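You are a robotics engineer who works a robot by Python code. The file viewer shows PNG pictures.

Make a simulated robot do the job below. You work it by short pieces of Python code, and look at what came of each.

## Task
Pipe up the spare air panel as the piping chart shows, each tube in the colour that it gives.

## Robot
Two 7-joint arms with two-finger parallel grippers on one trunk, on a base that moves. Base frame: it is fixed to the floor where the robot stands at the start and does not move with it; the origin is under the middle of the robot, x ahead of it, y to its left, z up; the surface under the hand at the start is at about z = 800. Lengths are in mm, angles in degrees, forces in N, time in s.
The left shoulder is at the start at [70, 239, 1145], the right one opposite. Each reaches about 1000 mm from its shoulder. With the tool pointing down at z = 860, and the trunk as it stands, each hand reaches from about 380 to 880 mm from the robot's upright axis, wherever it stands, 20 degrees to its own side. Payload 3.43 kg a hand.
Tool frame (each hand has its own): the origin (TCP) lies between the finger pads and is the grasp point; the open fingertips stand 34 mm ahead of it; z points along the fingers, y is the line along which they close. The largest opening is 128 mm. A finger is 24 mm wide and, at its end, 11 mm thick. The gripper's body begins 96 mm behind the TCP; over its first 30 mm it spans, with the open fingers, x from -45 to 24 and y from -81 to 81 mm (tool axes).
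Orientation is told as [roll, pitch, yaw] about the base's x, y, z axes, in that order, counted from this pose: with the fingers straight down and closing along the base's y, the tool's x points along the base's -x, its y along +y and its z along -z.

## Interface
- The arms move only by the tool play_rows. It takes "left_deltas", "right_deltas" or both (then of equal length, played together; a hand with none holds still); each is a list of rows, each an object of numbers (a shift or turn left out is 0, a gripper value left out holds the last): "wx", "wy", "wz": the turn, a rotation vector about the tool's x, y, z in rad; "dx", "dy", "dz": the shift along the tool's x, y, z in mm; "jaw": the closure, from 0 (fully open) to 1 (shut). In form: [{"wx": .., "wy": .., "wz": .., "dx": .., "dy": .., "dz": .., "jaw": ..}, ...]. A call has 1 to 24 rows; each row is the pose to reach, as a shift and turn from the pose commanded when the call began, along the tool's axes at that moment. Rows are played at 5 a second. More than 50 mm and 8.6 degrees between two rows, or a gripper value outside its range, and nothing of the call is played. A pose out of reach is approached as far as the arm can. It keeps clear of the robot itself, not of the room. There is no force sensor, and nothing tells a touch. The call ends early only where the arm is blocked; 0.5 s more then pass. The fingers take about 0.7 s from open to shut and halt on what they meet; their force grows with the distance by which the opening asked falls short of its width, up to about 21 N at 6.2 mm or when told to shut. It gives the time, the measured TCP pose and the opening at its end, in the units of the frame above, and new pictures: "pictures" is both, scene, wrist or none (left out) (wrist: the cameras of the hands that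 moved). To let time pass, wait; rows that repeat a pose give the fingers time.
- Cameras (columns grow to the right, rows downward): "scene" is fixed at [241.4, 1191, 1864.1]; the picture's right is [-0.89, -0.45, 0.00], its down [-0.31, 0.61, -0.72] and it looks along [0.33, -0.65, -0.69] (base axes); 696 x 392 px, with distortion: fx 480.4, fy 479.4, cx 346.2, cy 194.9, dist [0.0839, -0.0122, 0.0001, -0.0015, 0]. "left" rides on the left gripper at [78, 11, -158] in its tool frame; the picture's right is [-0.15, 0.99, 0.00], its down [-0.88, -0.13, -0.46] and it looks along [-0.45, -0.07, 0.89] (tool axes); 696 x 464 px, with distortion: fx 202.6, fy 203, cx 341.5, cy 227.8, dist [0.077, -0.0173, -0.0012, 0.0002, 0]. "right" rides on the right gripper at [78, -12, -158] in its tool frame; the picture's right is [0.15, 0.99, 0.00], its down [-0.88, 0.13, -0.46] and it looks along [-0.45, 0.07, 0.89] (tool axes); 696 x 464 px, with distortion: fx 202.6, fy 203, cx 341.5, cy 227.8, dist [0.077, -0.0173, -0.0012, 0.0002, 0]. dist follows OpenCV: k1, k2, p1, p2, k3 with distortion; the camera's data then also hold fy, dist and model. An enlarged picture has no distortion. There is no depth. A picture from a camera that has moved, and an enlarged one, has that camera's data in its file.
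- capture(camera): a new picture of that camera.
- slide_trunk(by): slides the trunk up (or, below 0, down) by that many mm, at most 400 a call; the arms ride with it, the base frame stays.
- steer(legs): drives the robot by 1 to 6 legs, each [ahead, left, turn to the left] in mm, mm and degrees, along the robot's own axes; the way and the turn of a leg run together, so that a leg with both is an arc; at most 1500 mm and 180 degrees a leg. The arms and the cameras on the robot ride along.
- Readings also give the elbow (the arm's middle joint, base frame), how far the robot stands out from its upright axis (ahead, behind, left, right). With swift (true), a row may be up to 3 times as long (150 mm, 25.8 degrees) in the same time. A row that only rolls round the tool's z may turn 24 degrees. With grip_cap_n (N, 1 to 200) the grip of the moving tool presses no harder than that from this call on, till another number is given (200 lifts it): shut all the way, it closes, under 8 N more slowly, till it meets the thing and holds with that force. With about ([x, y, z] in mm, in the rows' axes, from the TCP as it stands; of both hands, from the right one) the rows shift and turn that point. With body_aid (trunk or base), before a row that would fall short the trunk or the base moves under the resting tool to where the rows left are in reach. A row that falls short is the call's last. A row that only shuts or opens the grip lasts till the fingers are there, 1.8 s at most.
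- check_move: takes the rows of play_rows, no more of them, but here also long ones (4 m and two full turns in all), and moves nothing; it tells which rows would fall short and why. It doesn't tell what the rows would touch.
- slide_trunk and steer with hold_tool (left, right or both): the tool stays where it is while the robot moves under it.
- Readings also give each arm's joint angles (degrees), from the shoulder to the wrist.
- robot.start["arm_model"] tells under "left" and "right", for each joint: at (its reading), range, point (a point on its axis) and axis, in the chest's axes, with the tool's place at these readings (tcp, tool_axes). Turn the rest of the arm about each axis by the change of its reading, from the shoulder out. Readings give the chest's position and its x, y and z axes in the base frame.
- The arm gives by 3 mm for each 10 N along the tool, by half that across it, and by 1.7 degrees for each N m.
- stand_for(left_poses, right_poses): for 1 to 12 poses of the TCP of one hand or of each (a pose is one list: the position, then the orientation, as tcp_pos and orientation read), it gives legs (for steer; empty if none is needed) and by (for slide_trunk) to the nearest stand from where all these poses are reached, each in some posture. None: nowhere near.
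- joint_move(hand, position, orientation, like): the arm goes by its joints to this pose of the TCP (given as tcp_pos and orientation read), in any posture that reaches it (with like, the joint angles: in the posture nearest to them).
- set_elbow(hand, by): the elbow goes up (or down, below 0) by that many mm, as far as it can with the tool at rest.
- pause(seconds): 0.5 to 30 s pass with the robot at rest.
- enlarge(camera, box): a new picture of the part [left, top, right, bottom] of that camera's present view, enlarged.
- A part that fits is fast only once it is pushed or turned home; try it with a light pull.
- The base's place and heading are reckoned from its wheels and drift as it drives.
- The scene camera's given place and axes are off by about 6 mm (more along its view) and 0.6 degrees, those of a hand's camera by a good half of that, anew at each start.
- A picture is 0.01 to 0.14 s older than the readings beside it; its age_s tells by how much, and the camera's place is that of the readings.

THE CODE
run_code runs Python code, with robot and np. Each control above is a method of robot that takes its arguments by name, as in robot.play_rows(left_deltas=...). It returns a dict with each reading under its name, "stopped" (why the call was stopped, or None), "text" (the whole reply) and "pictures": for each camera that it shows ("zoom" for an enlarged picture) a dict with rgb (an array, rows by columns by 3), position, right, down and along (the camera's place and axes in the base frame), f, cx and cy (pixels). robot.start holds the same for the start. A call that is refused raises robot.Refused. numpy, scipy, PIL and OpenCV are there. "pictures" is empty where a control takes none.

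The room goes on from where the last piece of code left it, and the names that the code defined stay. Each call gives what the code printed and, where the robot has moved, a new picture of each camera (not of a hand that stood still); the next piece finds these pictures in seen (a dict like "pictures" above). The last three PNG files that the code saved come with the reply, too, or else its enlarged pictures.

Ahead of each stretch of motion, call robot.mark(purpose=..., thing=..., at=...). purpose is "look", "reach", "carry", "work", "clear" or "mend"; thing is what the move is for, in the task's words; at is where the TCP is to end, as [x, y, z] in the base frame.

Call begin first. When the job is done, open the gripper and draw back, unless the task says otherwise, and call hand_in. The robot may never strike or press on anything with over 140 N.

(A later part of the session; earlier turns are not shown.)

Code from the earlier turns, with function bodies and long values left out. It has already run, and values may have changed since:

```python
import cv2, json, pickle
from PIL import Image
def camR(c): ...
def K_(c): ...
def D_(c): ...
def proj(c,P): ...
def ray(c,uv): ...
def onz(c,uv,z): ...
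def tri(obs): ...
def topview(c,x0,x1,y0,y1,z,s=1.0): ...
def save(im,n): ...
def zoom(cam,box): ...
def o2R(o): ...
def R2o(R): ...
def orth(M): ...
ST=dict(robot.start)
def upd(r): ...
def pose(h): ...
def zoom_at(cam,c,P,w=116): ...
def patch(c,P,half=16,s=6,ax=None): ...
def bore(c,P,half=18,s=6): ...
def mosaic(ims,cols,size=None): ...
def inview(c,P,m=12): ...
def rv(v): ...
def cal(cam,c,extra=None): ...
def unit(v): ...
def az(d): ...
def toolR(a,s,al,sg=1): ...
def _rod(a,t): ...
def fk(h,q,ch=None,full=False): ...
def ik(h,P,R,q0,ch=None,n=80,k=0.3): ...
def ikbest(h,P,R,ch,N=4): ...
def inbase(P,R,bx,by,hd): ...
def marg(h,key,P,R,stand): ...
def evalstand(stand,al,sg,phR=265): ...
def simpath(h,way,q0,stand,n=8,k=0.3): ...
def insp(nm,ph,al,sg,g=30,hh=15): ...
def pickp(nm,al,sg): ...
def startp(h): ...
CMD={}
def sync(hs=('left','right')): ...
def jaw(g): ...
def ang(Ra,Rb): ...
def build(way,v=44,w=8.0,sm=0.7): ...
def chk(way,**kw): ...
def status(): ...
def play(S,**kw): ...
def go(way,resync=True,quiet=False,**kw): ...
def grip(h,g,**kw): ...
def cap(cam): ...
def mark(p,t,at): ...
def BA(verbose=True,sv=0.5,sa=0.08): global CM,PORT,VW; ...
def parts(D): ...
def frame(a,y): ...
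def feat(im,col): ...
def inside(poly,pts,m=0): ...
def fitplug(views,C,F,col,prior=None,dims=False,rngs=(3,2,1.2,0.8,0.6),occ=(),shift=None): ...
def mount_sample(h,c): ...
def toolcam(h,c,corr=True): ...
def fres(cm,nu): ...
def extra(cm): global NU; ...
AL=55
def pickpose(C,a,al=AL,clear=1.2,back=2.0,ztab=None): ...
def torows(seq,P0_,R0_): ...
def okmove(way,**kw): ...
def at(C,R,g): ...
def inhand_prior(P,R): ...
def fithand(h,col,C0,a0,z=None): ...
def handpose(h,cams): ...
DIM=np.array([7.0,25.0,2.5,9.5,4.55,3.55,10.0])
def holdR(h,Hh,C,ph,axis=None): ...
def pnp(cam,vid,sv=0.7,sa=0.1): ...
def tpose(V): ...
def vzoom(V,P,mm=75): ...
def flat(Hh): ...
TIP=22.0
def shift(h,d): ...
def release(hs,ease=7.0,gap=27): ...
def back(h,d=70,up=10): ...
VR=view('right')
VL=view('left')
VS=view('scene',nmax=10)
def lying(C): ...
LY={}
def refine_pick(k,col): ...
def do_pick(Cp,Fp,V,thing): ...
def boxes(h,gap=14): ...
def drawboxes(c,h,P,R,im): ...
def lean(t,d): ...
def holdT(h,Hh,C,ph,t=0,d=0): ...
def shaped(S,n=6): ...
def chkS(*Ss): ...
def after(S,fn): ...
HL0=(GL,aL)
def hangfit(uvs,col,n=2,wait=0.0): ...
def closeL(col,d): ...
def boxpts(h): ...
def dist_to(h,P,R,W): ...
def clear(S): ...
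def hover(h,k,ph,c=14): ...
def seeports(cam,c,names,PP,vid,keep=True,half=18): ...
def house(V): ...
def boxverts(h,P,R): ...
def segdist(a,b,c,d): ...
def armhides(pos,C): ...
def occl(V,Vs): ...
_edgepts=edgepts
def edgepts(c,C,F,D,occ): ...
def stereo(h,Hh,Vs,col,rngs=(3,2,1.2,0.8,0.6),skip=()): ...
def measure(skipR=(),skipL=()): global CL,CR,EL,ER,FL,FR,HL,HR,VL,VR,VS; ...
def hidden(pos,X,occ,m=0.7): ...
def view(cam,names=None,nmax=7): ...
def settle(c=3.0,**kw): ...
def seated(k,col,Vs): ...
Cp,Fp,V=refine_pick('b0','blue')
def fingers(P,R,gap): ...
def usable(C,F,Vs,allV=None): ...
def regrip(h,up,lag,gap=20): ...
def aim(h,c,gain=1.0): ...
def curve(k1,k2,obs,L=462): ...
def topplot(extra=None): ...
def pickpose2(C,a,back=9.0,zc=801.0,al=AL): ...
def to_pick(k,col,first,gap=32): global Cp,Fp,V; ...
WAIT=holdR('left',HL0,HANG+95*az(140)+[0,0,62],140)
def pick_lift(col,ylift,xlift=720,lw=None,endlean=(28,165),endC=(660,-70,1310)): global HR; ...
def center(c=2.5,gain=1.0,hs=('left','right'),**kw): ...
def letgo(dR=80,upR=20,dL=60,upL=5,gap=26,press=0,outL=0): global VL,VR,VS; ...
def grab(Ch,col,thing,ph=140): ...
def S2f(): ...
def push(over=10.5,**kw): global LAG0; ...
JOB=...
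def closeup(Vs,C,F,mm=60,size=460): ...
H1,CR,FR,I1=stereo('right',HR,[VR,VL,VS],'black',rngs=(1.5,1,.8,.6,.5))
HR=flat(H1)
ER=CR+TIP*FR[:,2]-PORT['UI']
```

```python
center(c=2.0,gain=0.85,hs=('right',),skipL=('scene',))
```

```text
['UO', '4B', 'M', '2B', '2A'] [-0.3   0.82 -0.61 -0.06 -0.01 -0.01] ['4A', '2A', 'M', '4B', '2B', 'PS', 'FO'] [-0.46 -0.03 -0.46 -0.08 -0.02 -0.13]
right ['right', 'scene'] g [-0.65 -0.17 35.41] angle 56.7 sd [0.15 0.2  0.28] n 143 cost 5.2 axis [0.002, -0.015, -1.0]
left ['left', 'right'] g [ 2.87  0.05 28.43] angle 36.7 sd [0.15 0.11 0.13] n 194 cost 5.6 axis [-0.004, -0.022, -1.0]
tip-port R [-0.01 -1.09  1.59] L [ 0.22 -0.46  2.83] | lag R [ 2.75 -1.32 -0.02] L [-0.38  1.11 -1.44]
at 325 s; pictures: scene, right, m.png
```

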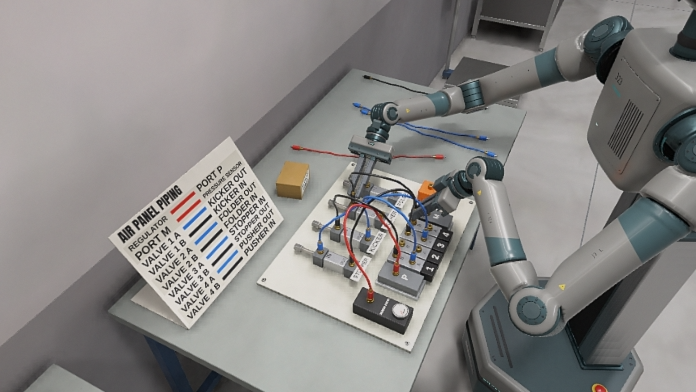

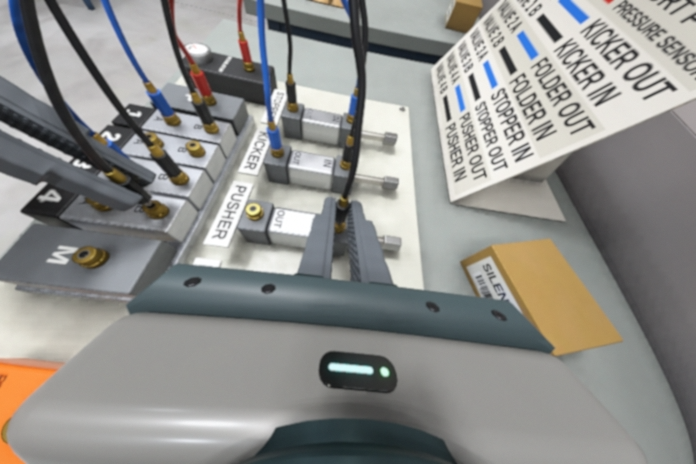

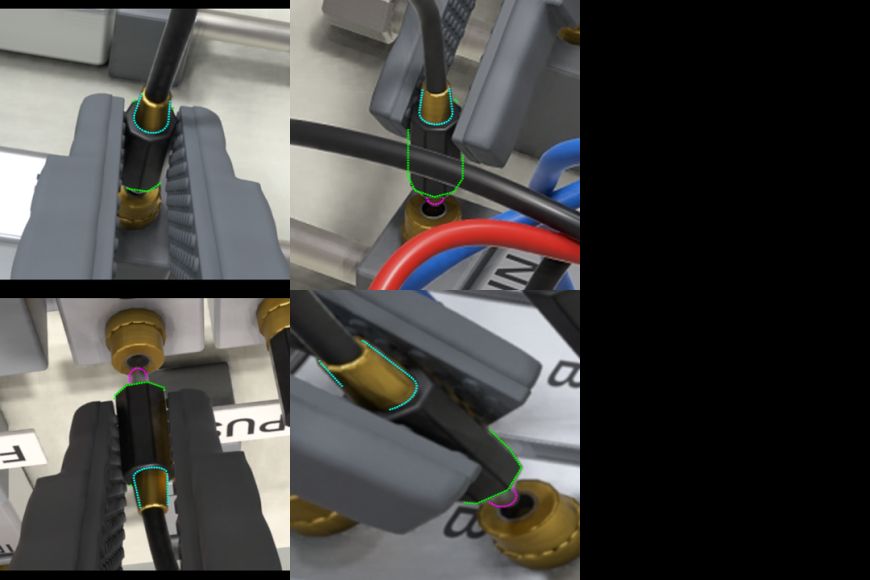

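```python
def push(over=10.5,**kw):
    global LAG0; LAG0={'right':(tpose(VR)[0]-CMD['right'][0])[2],'left':(tpose(VL)[0]-CMD['left'][0])[2]}
    E={'right':ER.copy(),'left':EL.copy()}; T=lambda dz:{h:shift(h,[-E[h][0]*.85,-E[h][1]*.85,dz(E[h][2])]) for h in E}
    a=dict(T(lambda z:-z*.15),n=1); a2=dict(T(lambda z:-z*.6),n=1); m=dict(T(lambda z:-z-10.0),v=4); b=dict(T(lambda z:-z-9.3-over),v=4.5)
    mark('work','%s tube into its fittings'%JOB['col'],b['right'][0]+[0,0,over])
    if max(np.hypot(*e[:2]) for e in E.values())>0.5:
        go([a,a2,m],resync=False,quiet=True,sm=0.3); measure(**kw)
        if max(ER[2],EL[2])>-1.8: print('NOT ENTERED',ER,EL); return
        go([b],resync=False,quiet=True,sm=0.3)
    else: go([a2,b],resync=False,quiet=True,sm=0.3)
    measure(**kw); print('FACE GAP R %.2f L %.2f'%(ER[2]+9.5,EL[2]+9.5),ST['right_finger_gap'],ST['left_finger_gap'],'net lag %.1f %.1f'%((tpose(VR)[0]-CMD['right'][0])[2]-LAG0['right'],(tpose(VL)[0]-CMD['left'][0])[2]-LAG0['left']))
push(skipL=('scene',))
```

```text
['UO', 'M', '2B', '2A'] [-0.55  0.29  0.07 -0.02  0.03 -0.01] ['4A', '2A', 'M', '2B', 'PS', 'FO'] [-0.3  -0.26  0.41 -0.03 -0.02 -0.03]
right ['right', 'scene'] g [-0.73 -0.24 35.3 ] angle 55.5 sd [0.17 0.21 0.28] n 141 cost 5.9 axis [0.004, 0.018, -1.0]
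left ['left', 'right'] g [ 2.72  0.03 28.28] angle 36.9 sd [0.16 0.12 0.12] n 184 cost 7.0 axis [0.009, -0.02, -1.0]
tip-port R [-0.13 -0.29 -4.14] L [-0.16 -0.21 -4.72] | lag R [ 2.48 -2.28  5.5 ] L [-1.29  0.88  3.39]
['UO', 'M', '2B'] [-1.35  0.45 -0.17 -0.05 -0.07  0.01] ['4A', '2A', 'M', '2B', 'PS', 'FO'] [-0.07  0.45  1.06 -0.    0.05 -0.1 ]
right ['right', 'scene'] g [-0.63 -0.22 35.55] angle 55.6 sd [0.15 0.21 0.28] n 153 cost 6.9 axis [0.007, 0.025, -1.0]
left ['left', 'right'] g [ 3.04  0.07 28.38] angle 36.7 sd [0.16 0.12 0.13] n 178 cost 9.4 axis [0.017, -0.024, -1.0]
tip-port R [-0.03  0.5  -8.83] L [-0.16 -0.37 -9.42] | lag R [ 2.57 -2.08 10.41] L [-1.38  0.73  8.7 ]
FACE GAP R 0.67 L 0.08 13.6 14.0 net lag 10.4 10.1
at 327 s; pictures: scene, right, left, m.png
```

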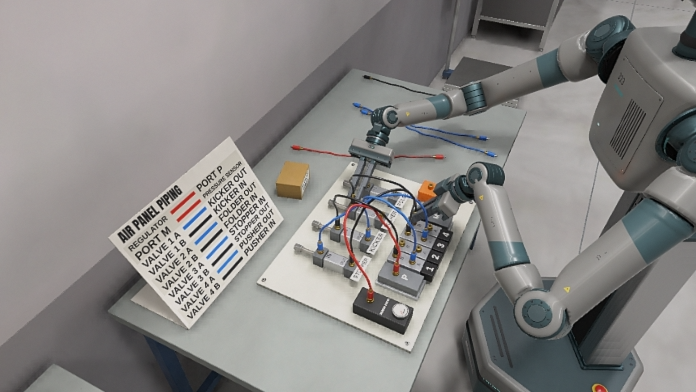

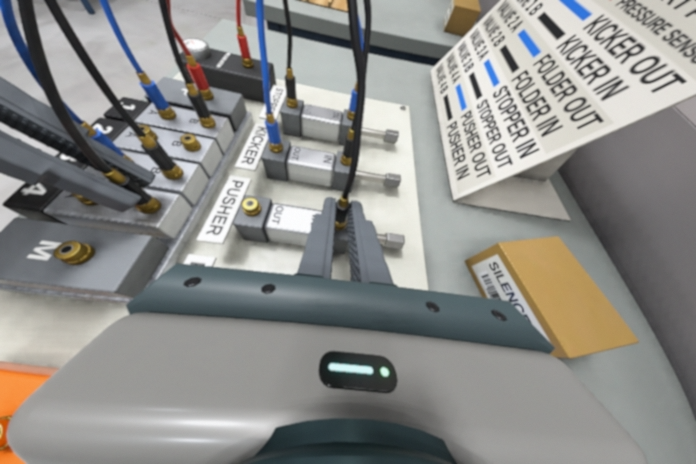

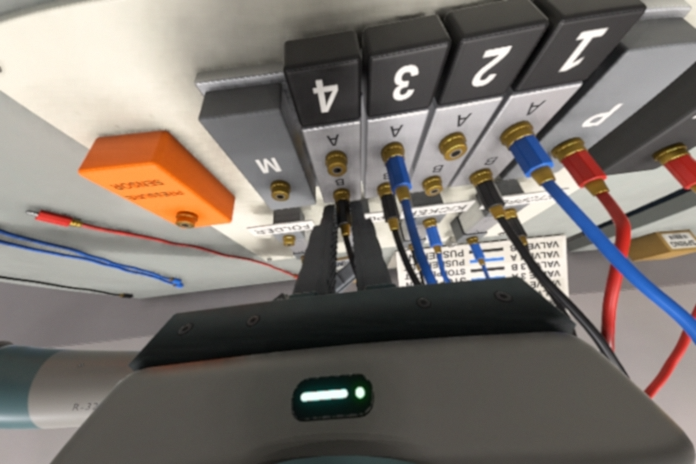

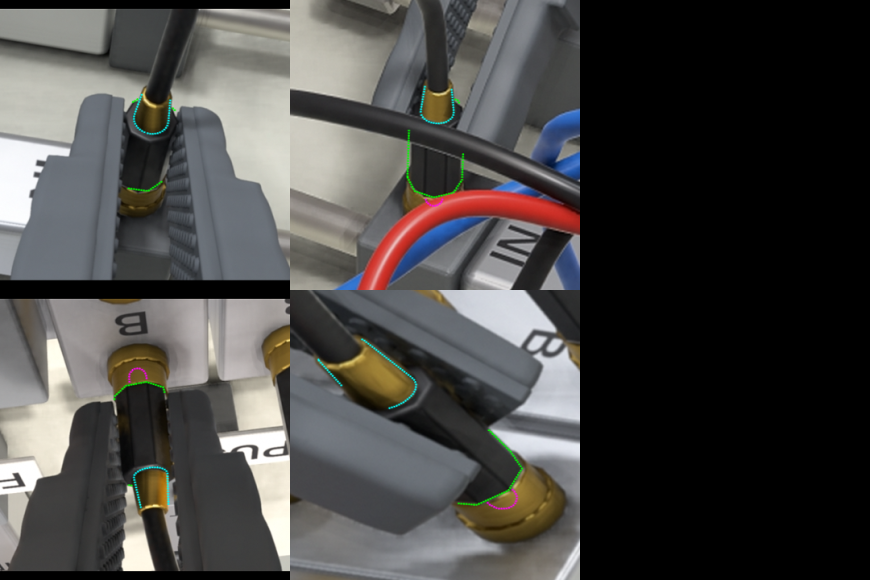

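```python
letgo(upR=25,dR=80,dL=70,upL=0,outL=25)
```

```text
L [422.3, 252.7, 954.2] [0.1, -36.4, 2.3] gap 25.8 q [41, 23, -62, 137, 24, -104, 53] el [131, 501, 980]
R [694.4, 179.7, 962.9] [0.5, 55.9, -87.6] gap 25.4 q [41, 39, -38, 94, -95, 57, -38] el [510, -294, 1033]
['FI', 'UO', 'M', '4A', '2B', '2A'] ['4A', '2A', 'M', '2B', 'PS', 'FO']
UI ['right', 'left', 'scene'] face-port [0.01 0.09 0.21] tilt 0.1 n 310 cost 16.3
4B ['left', 'right', 'scene'] face-port [0.06 0.19 0.09] tilt 0.6 n 465 cost 25.0
at 330 s; pictures: scene, right, left, m.png
```

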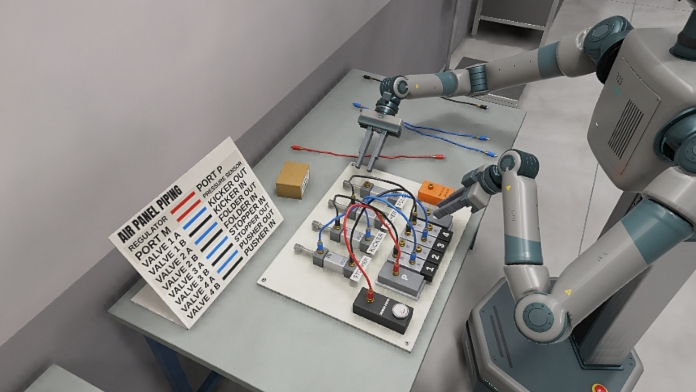

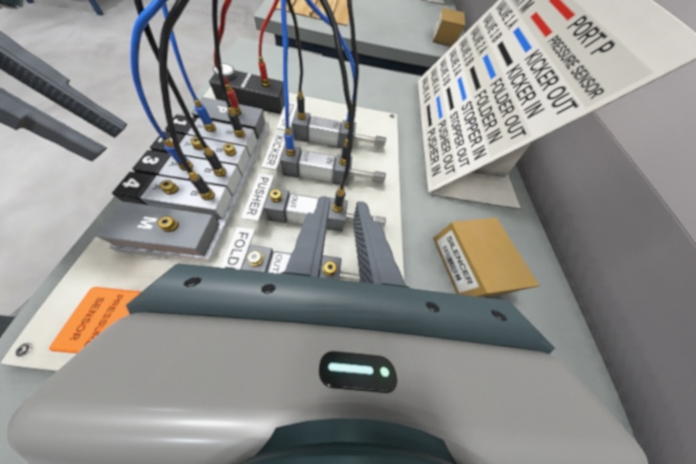

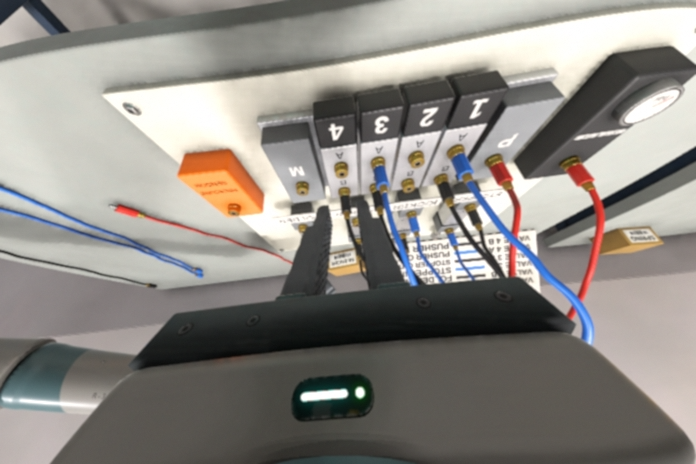

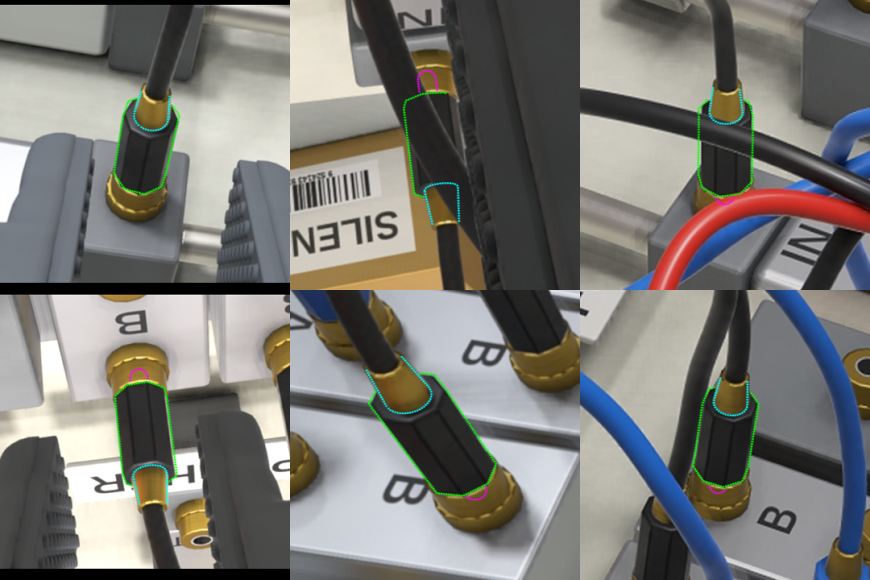

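```python
z=zoom('scene',[345,85,505,170]); ims=[]
for k in('b1','b2','k4','r1'):
    col={'k':'black','b':'blue','r':'red'}[k[0]]; C,F=LY[k]; zz=vzoom(VS,C)
    C2,F2,I=fitplug([zz],C,F,col,prior=lying(0),rngs=(12,8,6,4,3,2,1.2)); print(k,C2,C2-C,np.degrees(np.arctan2(F2[1,2],F2[0,2]))%360); ims.append(cv2.resize(I['ims'][0],(195,195))); LY[k+'n']=(C2,F2)
save(mosaic([z['rgb'],mosaic(ims,2)],2),'m.png')
```

```text
b1 [ 400.3  -219.34  807.21] [-0.65  0.94 -0.02] 177.38135915134637
b2 [ 451.4  -298.44  807.23] [-3.12 -0.98  0.1 ] 185.85345565463183
k4 [ 507.03 -498.72  807.23] [-0.15  0.46  0.09] 178.84773975623767
r1 [ 554.35 -123.8   807.22] [-1.63 -0.09  0.12] 204.686223561115
at 330 s; pictures: m.png
```

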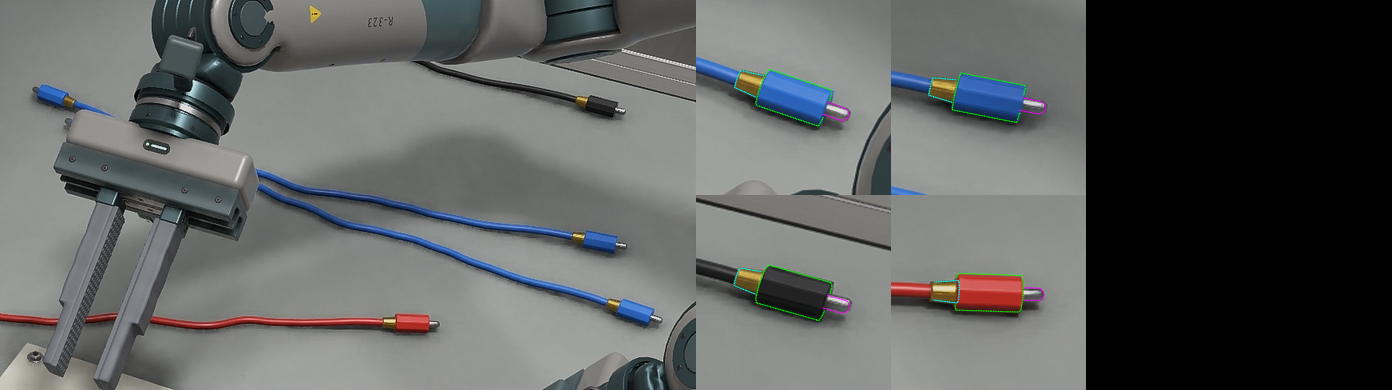

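```python
def pick_lift(col,ylift,xlift=720,lw=None,endlean=(28,165),endC=(660,-70,1310),wait=None):
    global HR
    g,a=do_pick(Cp,Fp,V,'%s tube, first plug'%col); HR=(g*[1,0,1],unit([-np.sin(np.radians(57)),0,np.cos(np.radians(57))]))
    if not 12.8<ST['right_finger_gap']<15.3: print('odd gap'); return
    sync(); p,R=pose('right'); pl,Rl=pose('left')
    S1=build([{'right':(p+[10,0,50],R),'left':(pl+[-6,-8,8],Rl),'v':35},
          {'right':holdT('right',HR,[xlift-20,ylift,1175],235,30,0),'left':lw[0],'lj':56},
          {'right':holdT('right',HR,[xlift,ylift,1258],240,25,0),'left':lw[1],'n':7}])
    ym=(ylift+endC[1])/2
    S2=after(S1,lambda:shaped(build([{'right':holdT('right',HR,[xlift-3,ylift+0.08*(endC[1]-ylift),1300],245,25,15),'left':lw[2]},
          {'right':holdT('right',HR,[(xlift+endC[0])/2,ym,1312],258,25,endlean[1]*0.55),'left':lw[3]},
          {'right':holdT('right',HR,endC,270,*endlean),'left':wait or WAIT}],sm=0.3,v=36,w=6.5)))
    if chkS(S1,S2):
        mark('carry','%s tube'%col,S2['right'][-1][0]); play(S1); play(S2); status()
def pickpose2(C,a,back=8.0,zc=801.0,al=AL): return pickpose(C,a,al=al,back=back,ztab=zc,clear=0)
LY['b1']=LY['b1n']; LY['b2']=LY['b2n']
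to_pick('b1','blue',[-25,-90,30])
```

```text
23 rows; every row is in reach
22 rows t 334.8 {'right': ([-0.7, -0.1, -0.1], np.float64(0.47))}
L [422.3, 252.3, 954.2] [0.1, -36.4, 2.3] gap 25.8 q [41, 23, -62, 137, 24, -104, 53] el [129, 501, 981]
R [441.3, -221.3, 873.0] [-0.1, -35.4, 177.2] gap 31.3 q [21, 77, -47, 119, -81, 88, 65] el [421, -514, 1173]
b1 moved [-0.08 -0.18  0.05] az 175.8 n 129 cost 8.7 cam-tcp [-1.35 -0.45  1.05]
at 335 s; pictures: scene, right, m.png
```

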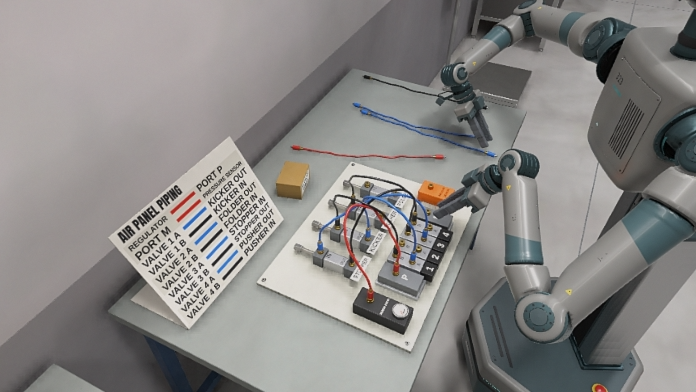

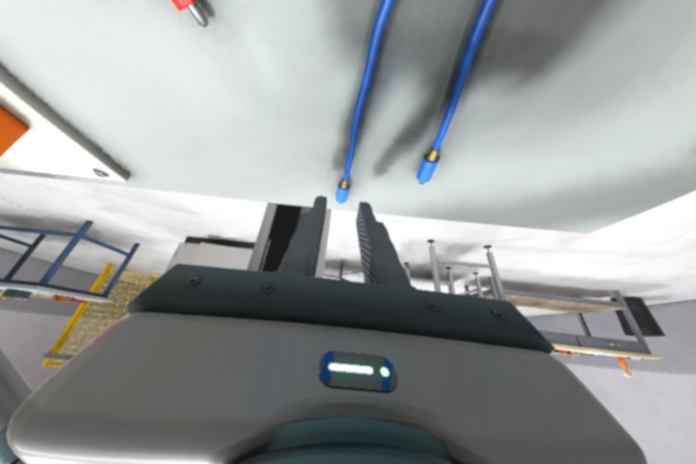

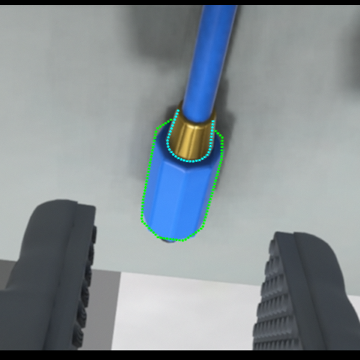

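```python
LW=[holdR('left',HL0,[425,185,972],170),holdR('left',HL0,[430,155,978],158),holdR('left',HL0,[440,135,980],150),holdR('left',HL0,[468,102,978],143)]
pick_lift('blue',-225,xlift=670,lw=LW)
```

```text
5 rows t 336.3 {'right': ([2.1, 1.6, 1.5], np.float64(0.48))}
right gap 13.5
expected in tool [ 2.15  1.31 35.9 ] pose [ 418.91 -219.51  838.01] [ -0.13 -34.65 176.27]
[21, 17] every row is in reach
L [481.9, 81.4, 1000.1] [-0.3, -37.8, -39.8] gap 55.9 q [52, 9, -66, 123, 46, -88, 25] el [239, 441, 1025]
R [651.8, -101.1, 1327.2] [37.5, 42.6, -61.0] gap 13.5 q [54, 76, -12, 117, -74, 78, -36] el [458, -496, 1239]
at 346 s; pictures: scene, right, left
```

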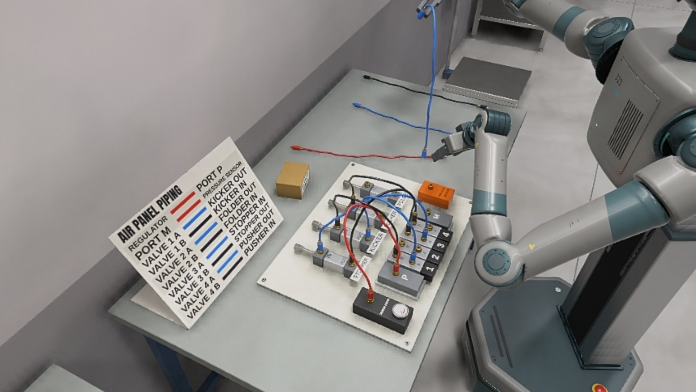

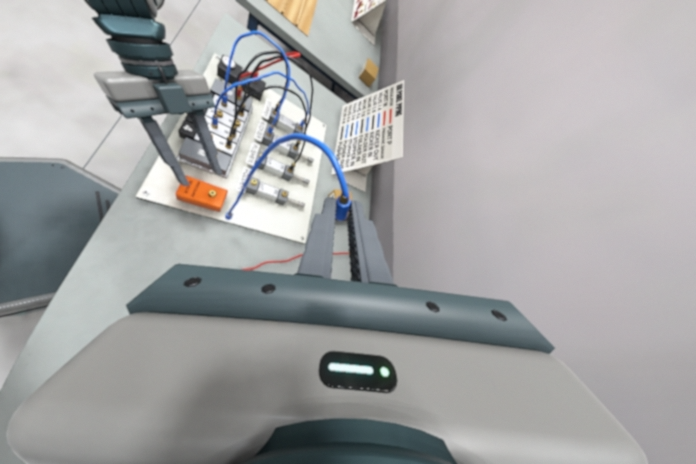

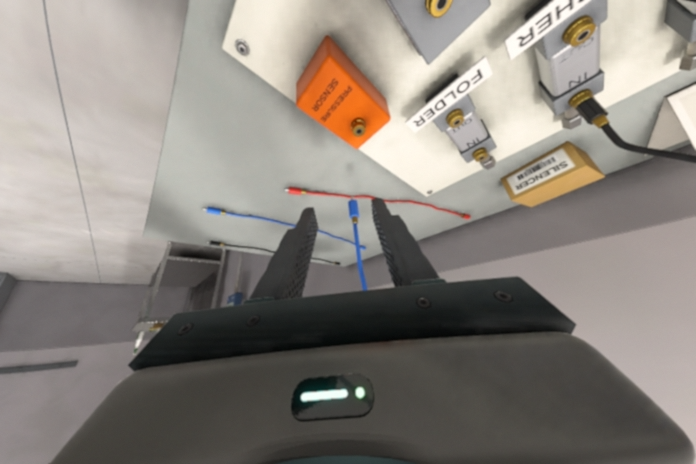

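```python
Cs=hangfit({'scene':(424,154),'right':(229,215),'left':(353,208)},'blue',n=3)
```

```text
rough [566.3   23.96 919.09] [1.6, 1.1, 2.2]
[577.75  18.25 916.29] [0.1, 0.3, 0.2] fit [578.24  18.6  917.58] [ 0.01  0.01 -1.  ] sh [ 0.39 -0.2   0.09 -0.49 -0.64 -0.25]
[578.24  17.05 915.38] [0.1, 0.3, 0.2] fit [578.67  17.47 916.86] [ 0.01  0.01 -1.  ] sh [ 0.35 -0.15  0.09 -0.24 -0.65 -0.37]
[578.57  16.2  914.71] [0.1, 0.3, 0.2] fit [578.86  16.82 916.4 ] [ 0.01  0.01 -1.  ] sh [ 0.3  -0.14  0.13 -0.05 -0.69 -0.38]
at 354 s; pictures: m.png
```

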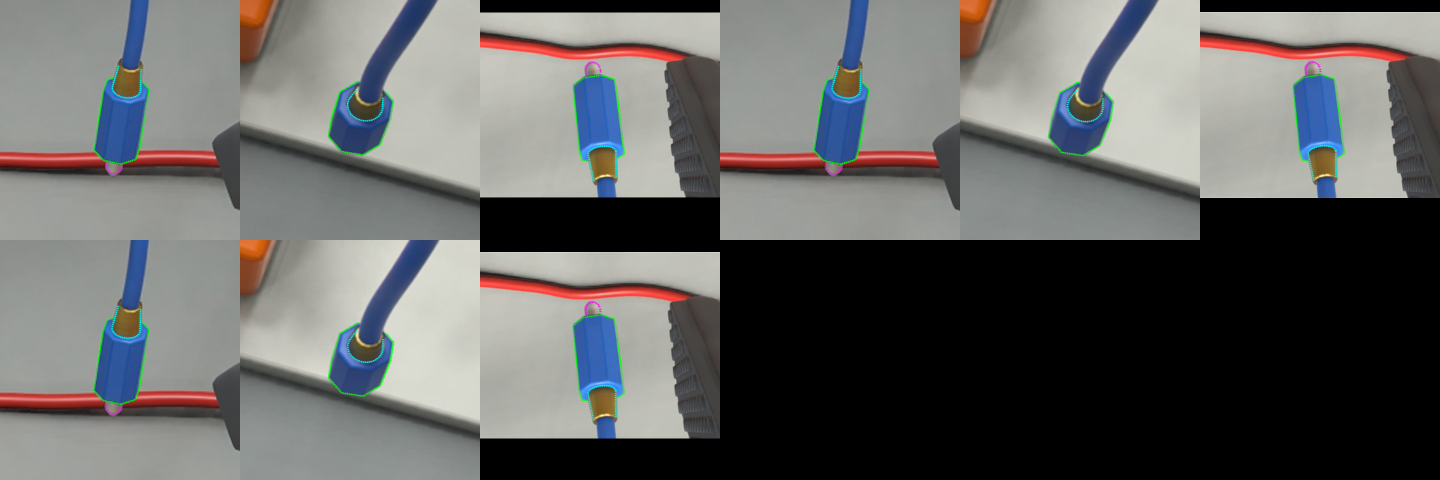

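```python
HL=grab(np.array([578.2,18.2,917.2]),'blue','blue tube, second plug'); save(np.array(Image.open('m.png')),'m0.png')
if HL is not None:
    sync(); JOB=dict(R='UO',L='4A',phR=280,phL=174,col='blue')
    way=[{'left':holdR('left',HL,[545,50,970],146),'right':holdT('right',HR,[660,-25,1280],270,26,168)},
     {'left':holdR('left',HL,[450,205,985],168),'right':holdT('right',HR,[612,195,1030],279,8,175)},
     {'left':hover('left','4A',174,30),'right':hover('right','UO',280,34),'v':32},{'left':hover('left','4A',174,12),'right':hover('right','UO',280,12),'v':8}]
    S=build(way,v=40); clear(S)
    if chkS(S):
        mark('carry','blue tube to PUSHER OUT and valve 4 A',S['right'][-1][0]); play(S); status(); measure()
```

```text
6 rows; every row is in reach
6 rows t 357.8 {'left': ([-1.1, 0.4, -0.5], np.float64(0.2))}
expected along 1.8 across 0.2; seen along 2.5, across 0.5, y -0.9 151
gap 13.9
left [ 0.82  0.14 29.48] 36.5 along 2.4 across -0.5
hand clearance, plug distance: [(265, 395), (247, 364), (227, 332), (210, 304), (193, 278), (179, 253), (169, 231), (164, 210), (154, 193), (147, 179), (138, 170), (130, 164), (123, 157), (116, 151), (110, 145), (106, 142), (104, 140), (104, 140), (104, 140), (104, 140)]
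[20] every row is in reach
L [437.6, 254.0, 922.3] [-0.3, -36.5, -5.9] gap 13.9 q [39, 26, -62, 132, 26, -92, 43] el [105, 512, 977]
R [602.9, 238.2, 914.6] [-0.3, 57.0, -80.1] gap 13.4 q [36, 32, -41, 97, -100, 56, -39] el [483, -258, 987]
['M', '4A', '2B', '2A'] [-0.39  0.83 -0.99 -0.03 -0.06 -0.04] ['4A', '2A', 'M', '2B', 'PS'] [ 0.43  0.06  0.97 -0.02  0.02 -0.03]
right ['right', 'scene'] g [ 1.99 -0.23 36.59] angle 56.6 sd [0.11 0.2  0.26] n 163 cost 7.5 axis [-0.006, 0.004, -1.0]
left ['left', 'right', 'scene'] g [-1.04  0.2  34.25] angle 38.5 sd [0.18 0.15 0.12] n 203 cost 8.1 axis [-0.037, 0.007, -0.999]
tip-port R [ 0.02 -3.14 10.48] L [ 2.12 -1.52  9.83] | lag R [ 0.64 -3.6  -0.96] L [-1.28 -1.13  0.6 ]
at 367 s; pictures: scene, right, left, m0.png, m.png
```

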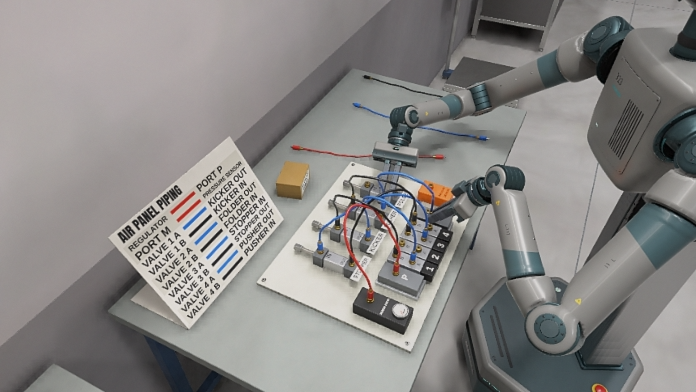

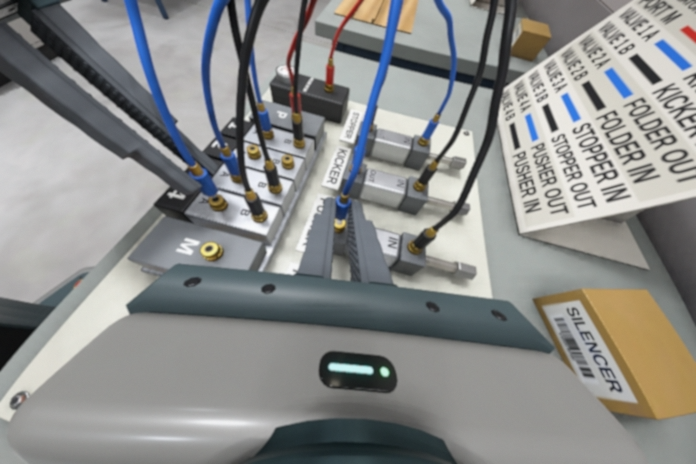

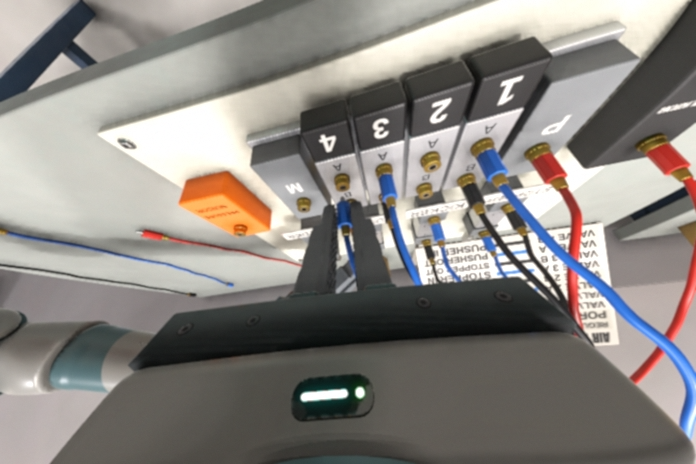

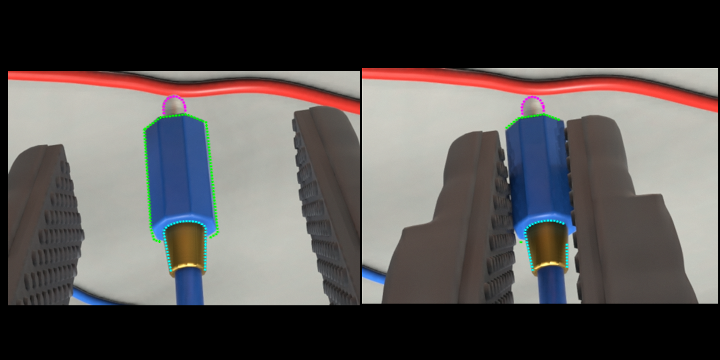

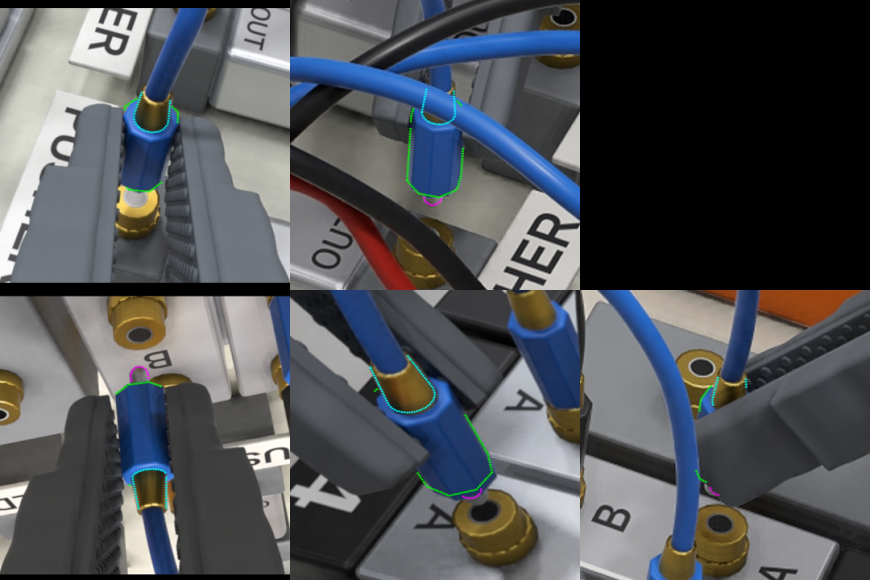

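```python
best=None
for dang in(0,-3,-6):
    a=np.radians(38.5+dang); Hh=(HL[0]+np.array([0,0,0.8]),np.array([np.sin(a),0,np.cos(a)]))
    H2,C_,F_,I2=stereo('left',Hh,[VL,VR,VS],'blue',rngs=(3,2,1.2,.8,.6),skip=('scene',))
    if best is None or I2['cost']/I2['n']<best[3]['cost']/best[3]['n']: best=(H2,C_,F_,I2)
HL=flat(best[0]); CL,FL=best[1:3]; EL=CL+TIP*FL[:,2]-PORT['4A']; print(EL)
save(mosaic(closeup([VL,VR,VS],CL,FL),3),'m.png')
```

```text
left ['left', 'right'] g [-1.73 -0.21 35.18] angle 36.8 sd [0.22 0.15 0.13] n 195 cost 8.1 axis [-0.009, -0.009, -1.0]
left ['left', 'right'] g [-1.72 -0.22 35.19] angle 36.8 sd [0.21 0.16 0.13] n 194 cost 8.0 axis [-0.009, -0.009, -1.0]
left ['left', 'right'] g [-1.77 -0.26 35.19] angle 36.7 sd [0.22 0.16 0.13] n 195 cost 8.8 axis [-0.007, -0.009, -1.0]
[ 3.81 -2.4   9.47]
at 367 s; pictures: m.png
```

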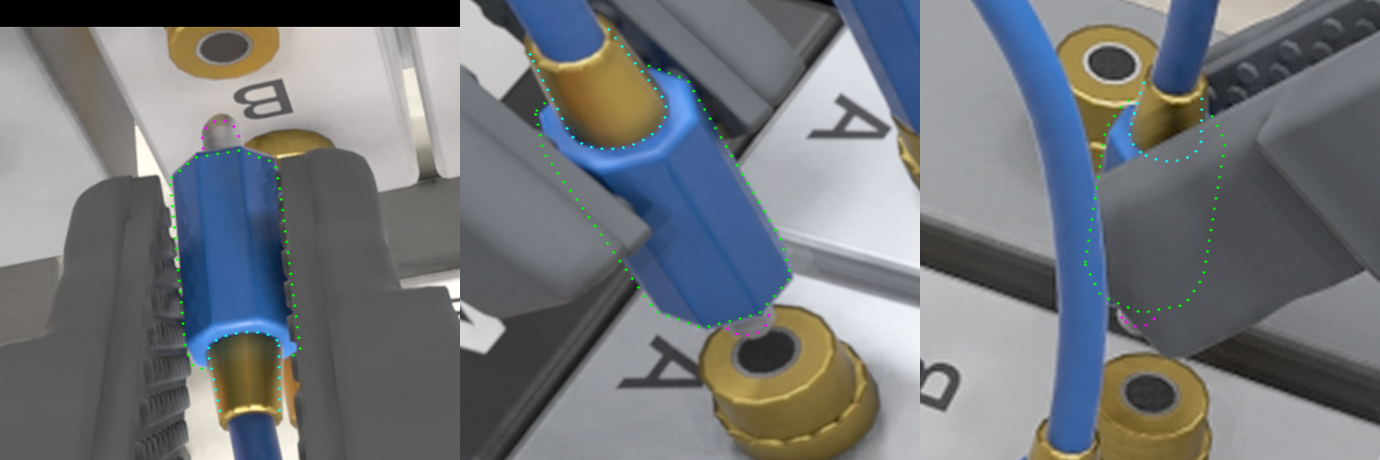

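```python
center(c=3.0,gain=0.88,skipL=('scene',))
```

```text
['M', '4A', '2B', '2A'] [ 0.16  0.18  0.05 -0.07  0.    0.03] ['4A', '2A', 'M', '2B', 'PS'] [ 0.43  0.47 -0.33 -0.01  0.01 -0.02]
right ['right', 'scene'] g [ 1.88 -0.18 36.53] angle 57.1 sd [0.11 0.2  0.26] n 182 cost 7.1 axis [-0.006, -0.004, -1.0]
left ['left', 'right'] g [-1.32  0.06 35.32] angle 36.3 sd [0.19 0.12 0.15] n 208 cost 7.8 axis [0.0, -0.014, -1.0]
tip-port R [-1.05 -1.14  2.98] L [ 2.75 -0.01  2.98] | lag R [-0.49 -4.12 -0.96] L [ 1.   -0.95  0.9 ]
at 369 s; pictures: scene, right, left, m.png
```

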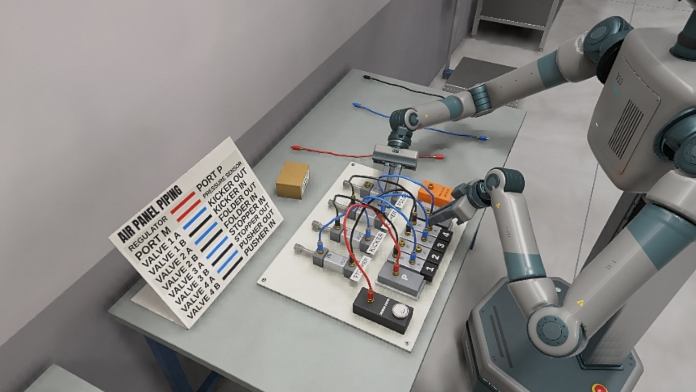

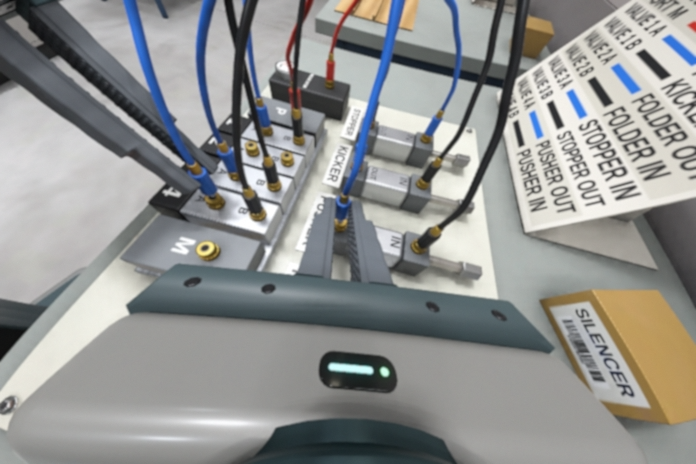

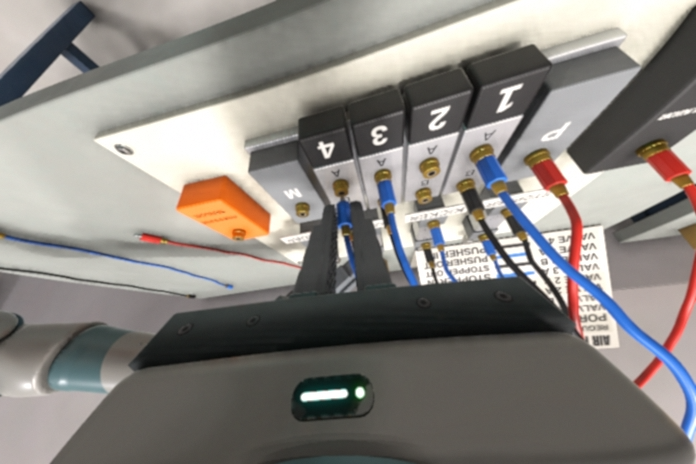

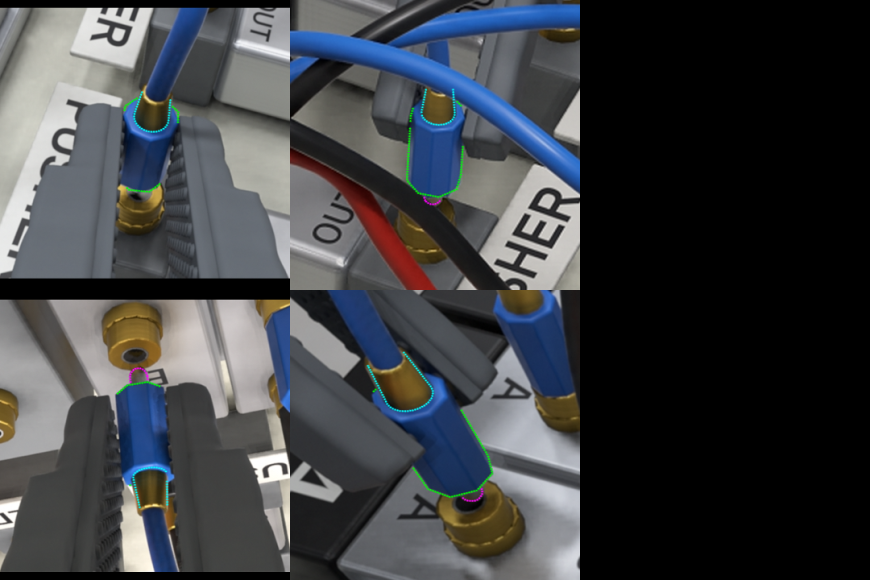

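```python
center(c=1.8,gain=0.9,skipL=('scene',))
```

```text
['M', '4A', '2B', '2A'] [-0.03  0.81 -0.62 -0.06 -0.01 -0.03] ['2A', 'M', '2B', 'PS'] [-0.18  0.16  0.26 -0.03  0.   -0.09]
right ['right', 'scene'] g [ 1.97 -0.18 36.43] angle 57.0 sd [0.11 0.2  0.26] n 171 cost 7.2 axis [-0.005, -0.002, -1.0]
left ['left', 'right'] g [-1.39  0.08 35.53] angle 36.1 sd [0.18 0.12 0.14] n 205 cost 7.7 axis [0.004, -0.017, -1.0]
tip-port R [0.57 0.02 2.63] L [-0.42 -0.25  1.1 ] | lag R [ 0.21 -3.99 -0.26] L [ 0.09 -0.97  0.34]
at 370 s; pictures: scene, left, m.png
```

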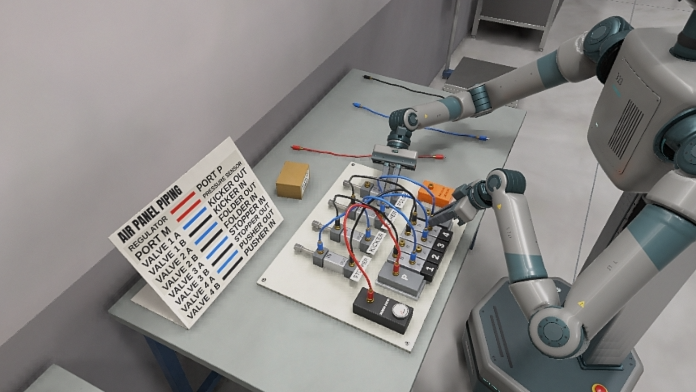

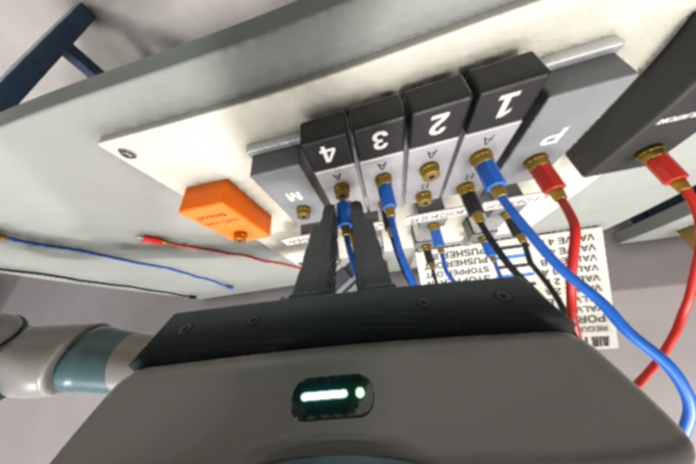

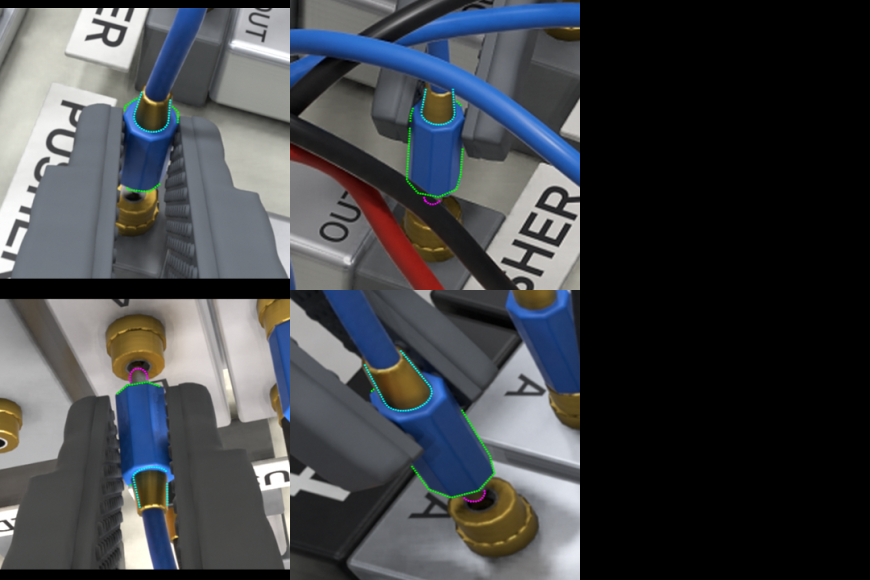

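```python
push(skipL=('scene',))
```

```text
['M', '2B', '2A'] [ 0.03  0.95 -0.39 -0.08  0.02 -0.01] ['2A', 'M', '2B', 'PS'] [-0.32  0.13  0.49 -0.06 -0.03 -0.08]
right ['right', 'scene'] g [ 1.88 -0.23 36.24] angle 58.9 sd [0.11 0.21 0.26] n 152 cost 6.4 axis [0.003, -0.03, -1.0]
left ['left', 'right'] g [-1.26  0.09 35.66] angle 35.4 sd [0.18 0.12 0.14] n 194 cost 7.4 axis [0.024, -0.016, -1.0]
tip-port R [ 0.18 -0.35 -3.75] L [ 0.45 -0.28 -4.87] | lag R [ 0.02 -3.6   5.83] L [-0.09 -1.44  5.45]
['M', '2B', '2A'] [-0.41 -0.26  0.28 -0.04 -0.    0.02] ['2A', 'M', '2B', 'PS'] [ 0.14 -0.27 -1.06 -0.02 -0.06 -0.07]
right ['right', 'scene'] g [ 1.84 -0.25 36.55] angle 59.1 sd [0.11 0.21 0.25] n 163 cost 7.1 axis [0.006, -0.015, -1.0]
left ['left', 'right'] g [-1.24  0.09 35.42] angle 36.0 sd [0.18 0.11 0.14] n 193 cost 7.8 axis [0.024, -0.016, -1.0]
tip-port R [ 0.16 -0.08 -9.13] L [ 0.24 -0.24 -9.48] | lag R [ 0.05 -4.18  9.91] L [-0.39 -1.31 10.25]
FACE GAP R 0.37 L 0.02 13.5 13.9 net lag 10.2 9.9
at 373 s; pictures: scene, right, left, m.png
```

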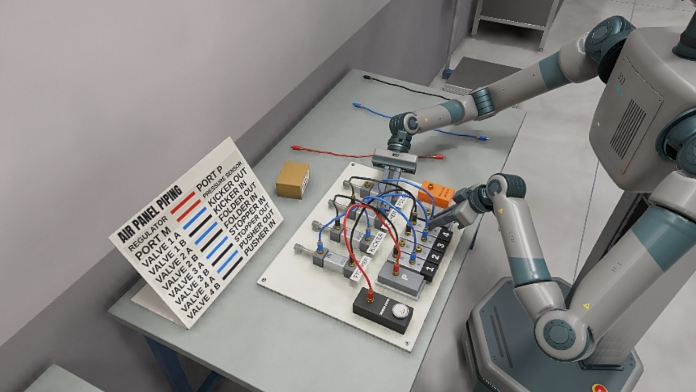

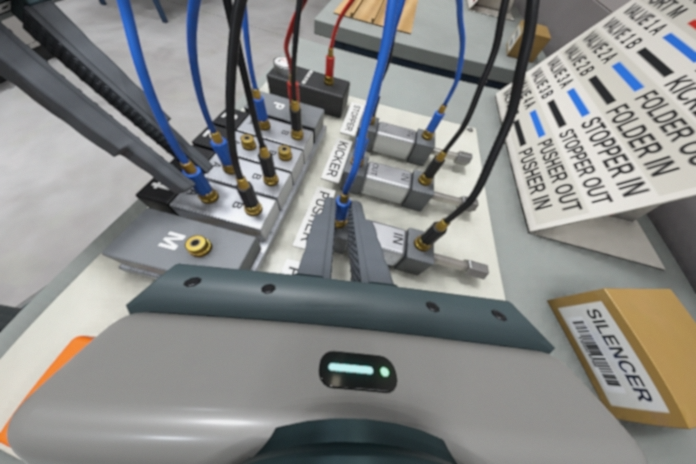

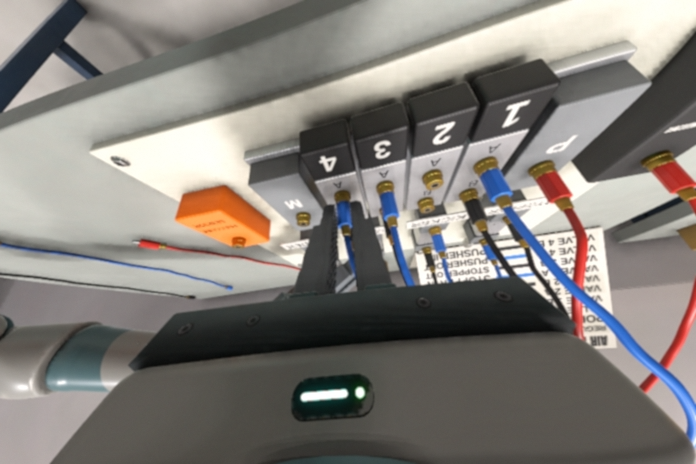

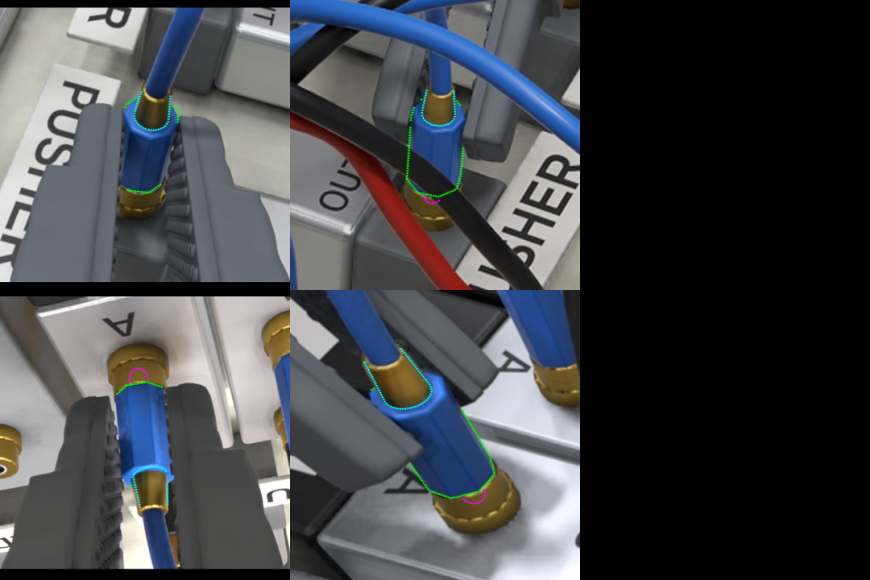

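```python
letgo(upR=25,dR=85,dL=50,upL=5,outL=12)
za=cal('scene',zoom('scene',[315,160,460,290])); save(za['rgb'],'m0.png')
```

```text
L [394.6, 261.8, 945.8] [-0.2, -36.3, -5.8] gap 25.9 q [38, 30, -61, 140, 28, -97, 46] el [90, 526, 982]
R [614.4, 172.8, 965.2] [0.2, 56.7, -79.8] gap 25.6 q [35, 40, -36, 104, -94, 60, -38] el [491, -308, 1016]
['M', '2B'] ['2A', 'M', '2B']
UO ['right', 'scene'] face-port [0.14 0.01 0.05] tilt 0.3 n 248 cost 9.2
4A ['left', 'right', 'scene'] face-port [-0.03  0.    0.11] tilt 0.5 n 427 cost 16.4
at 375 s; pictures: scene, right, left, m.png, m0.png
```

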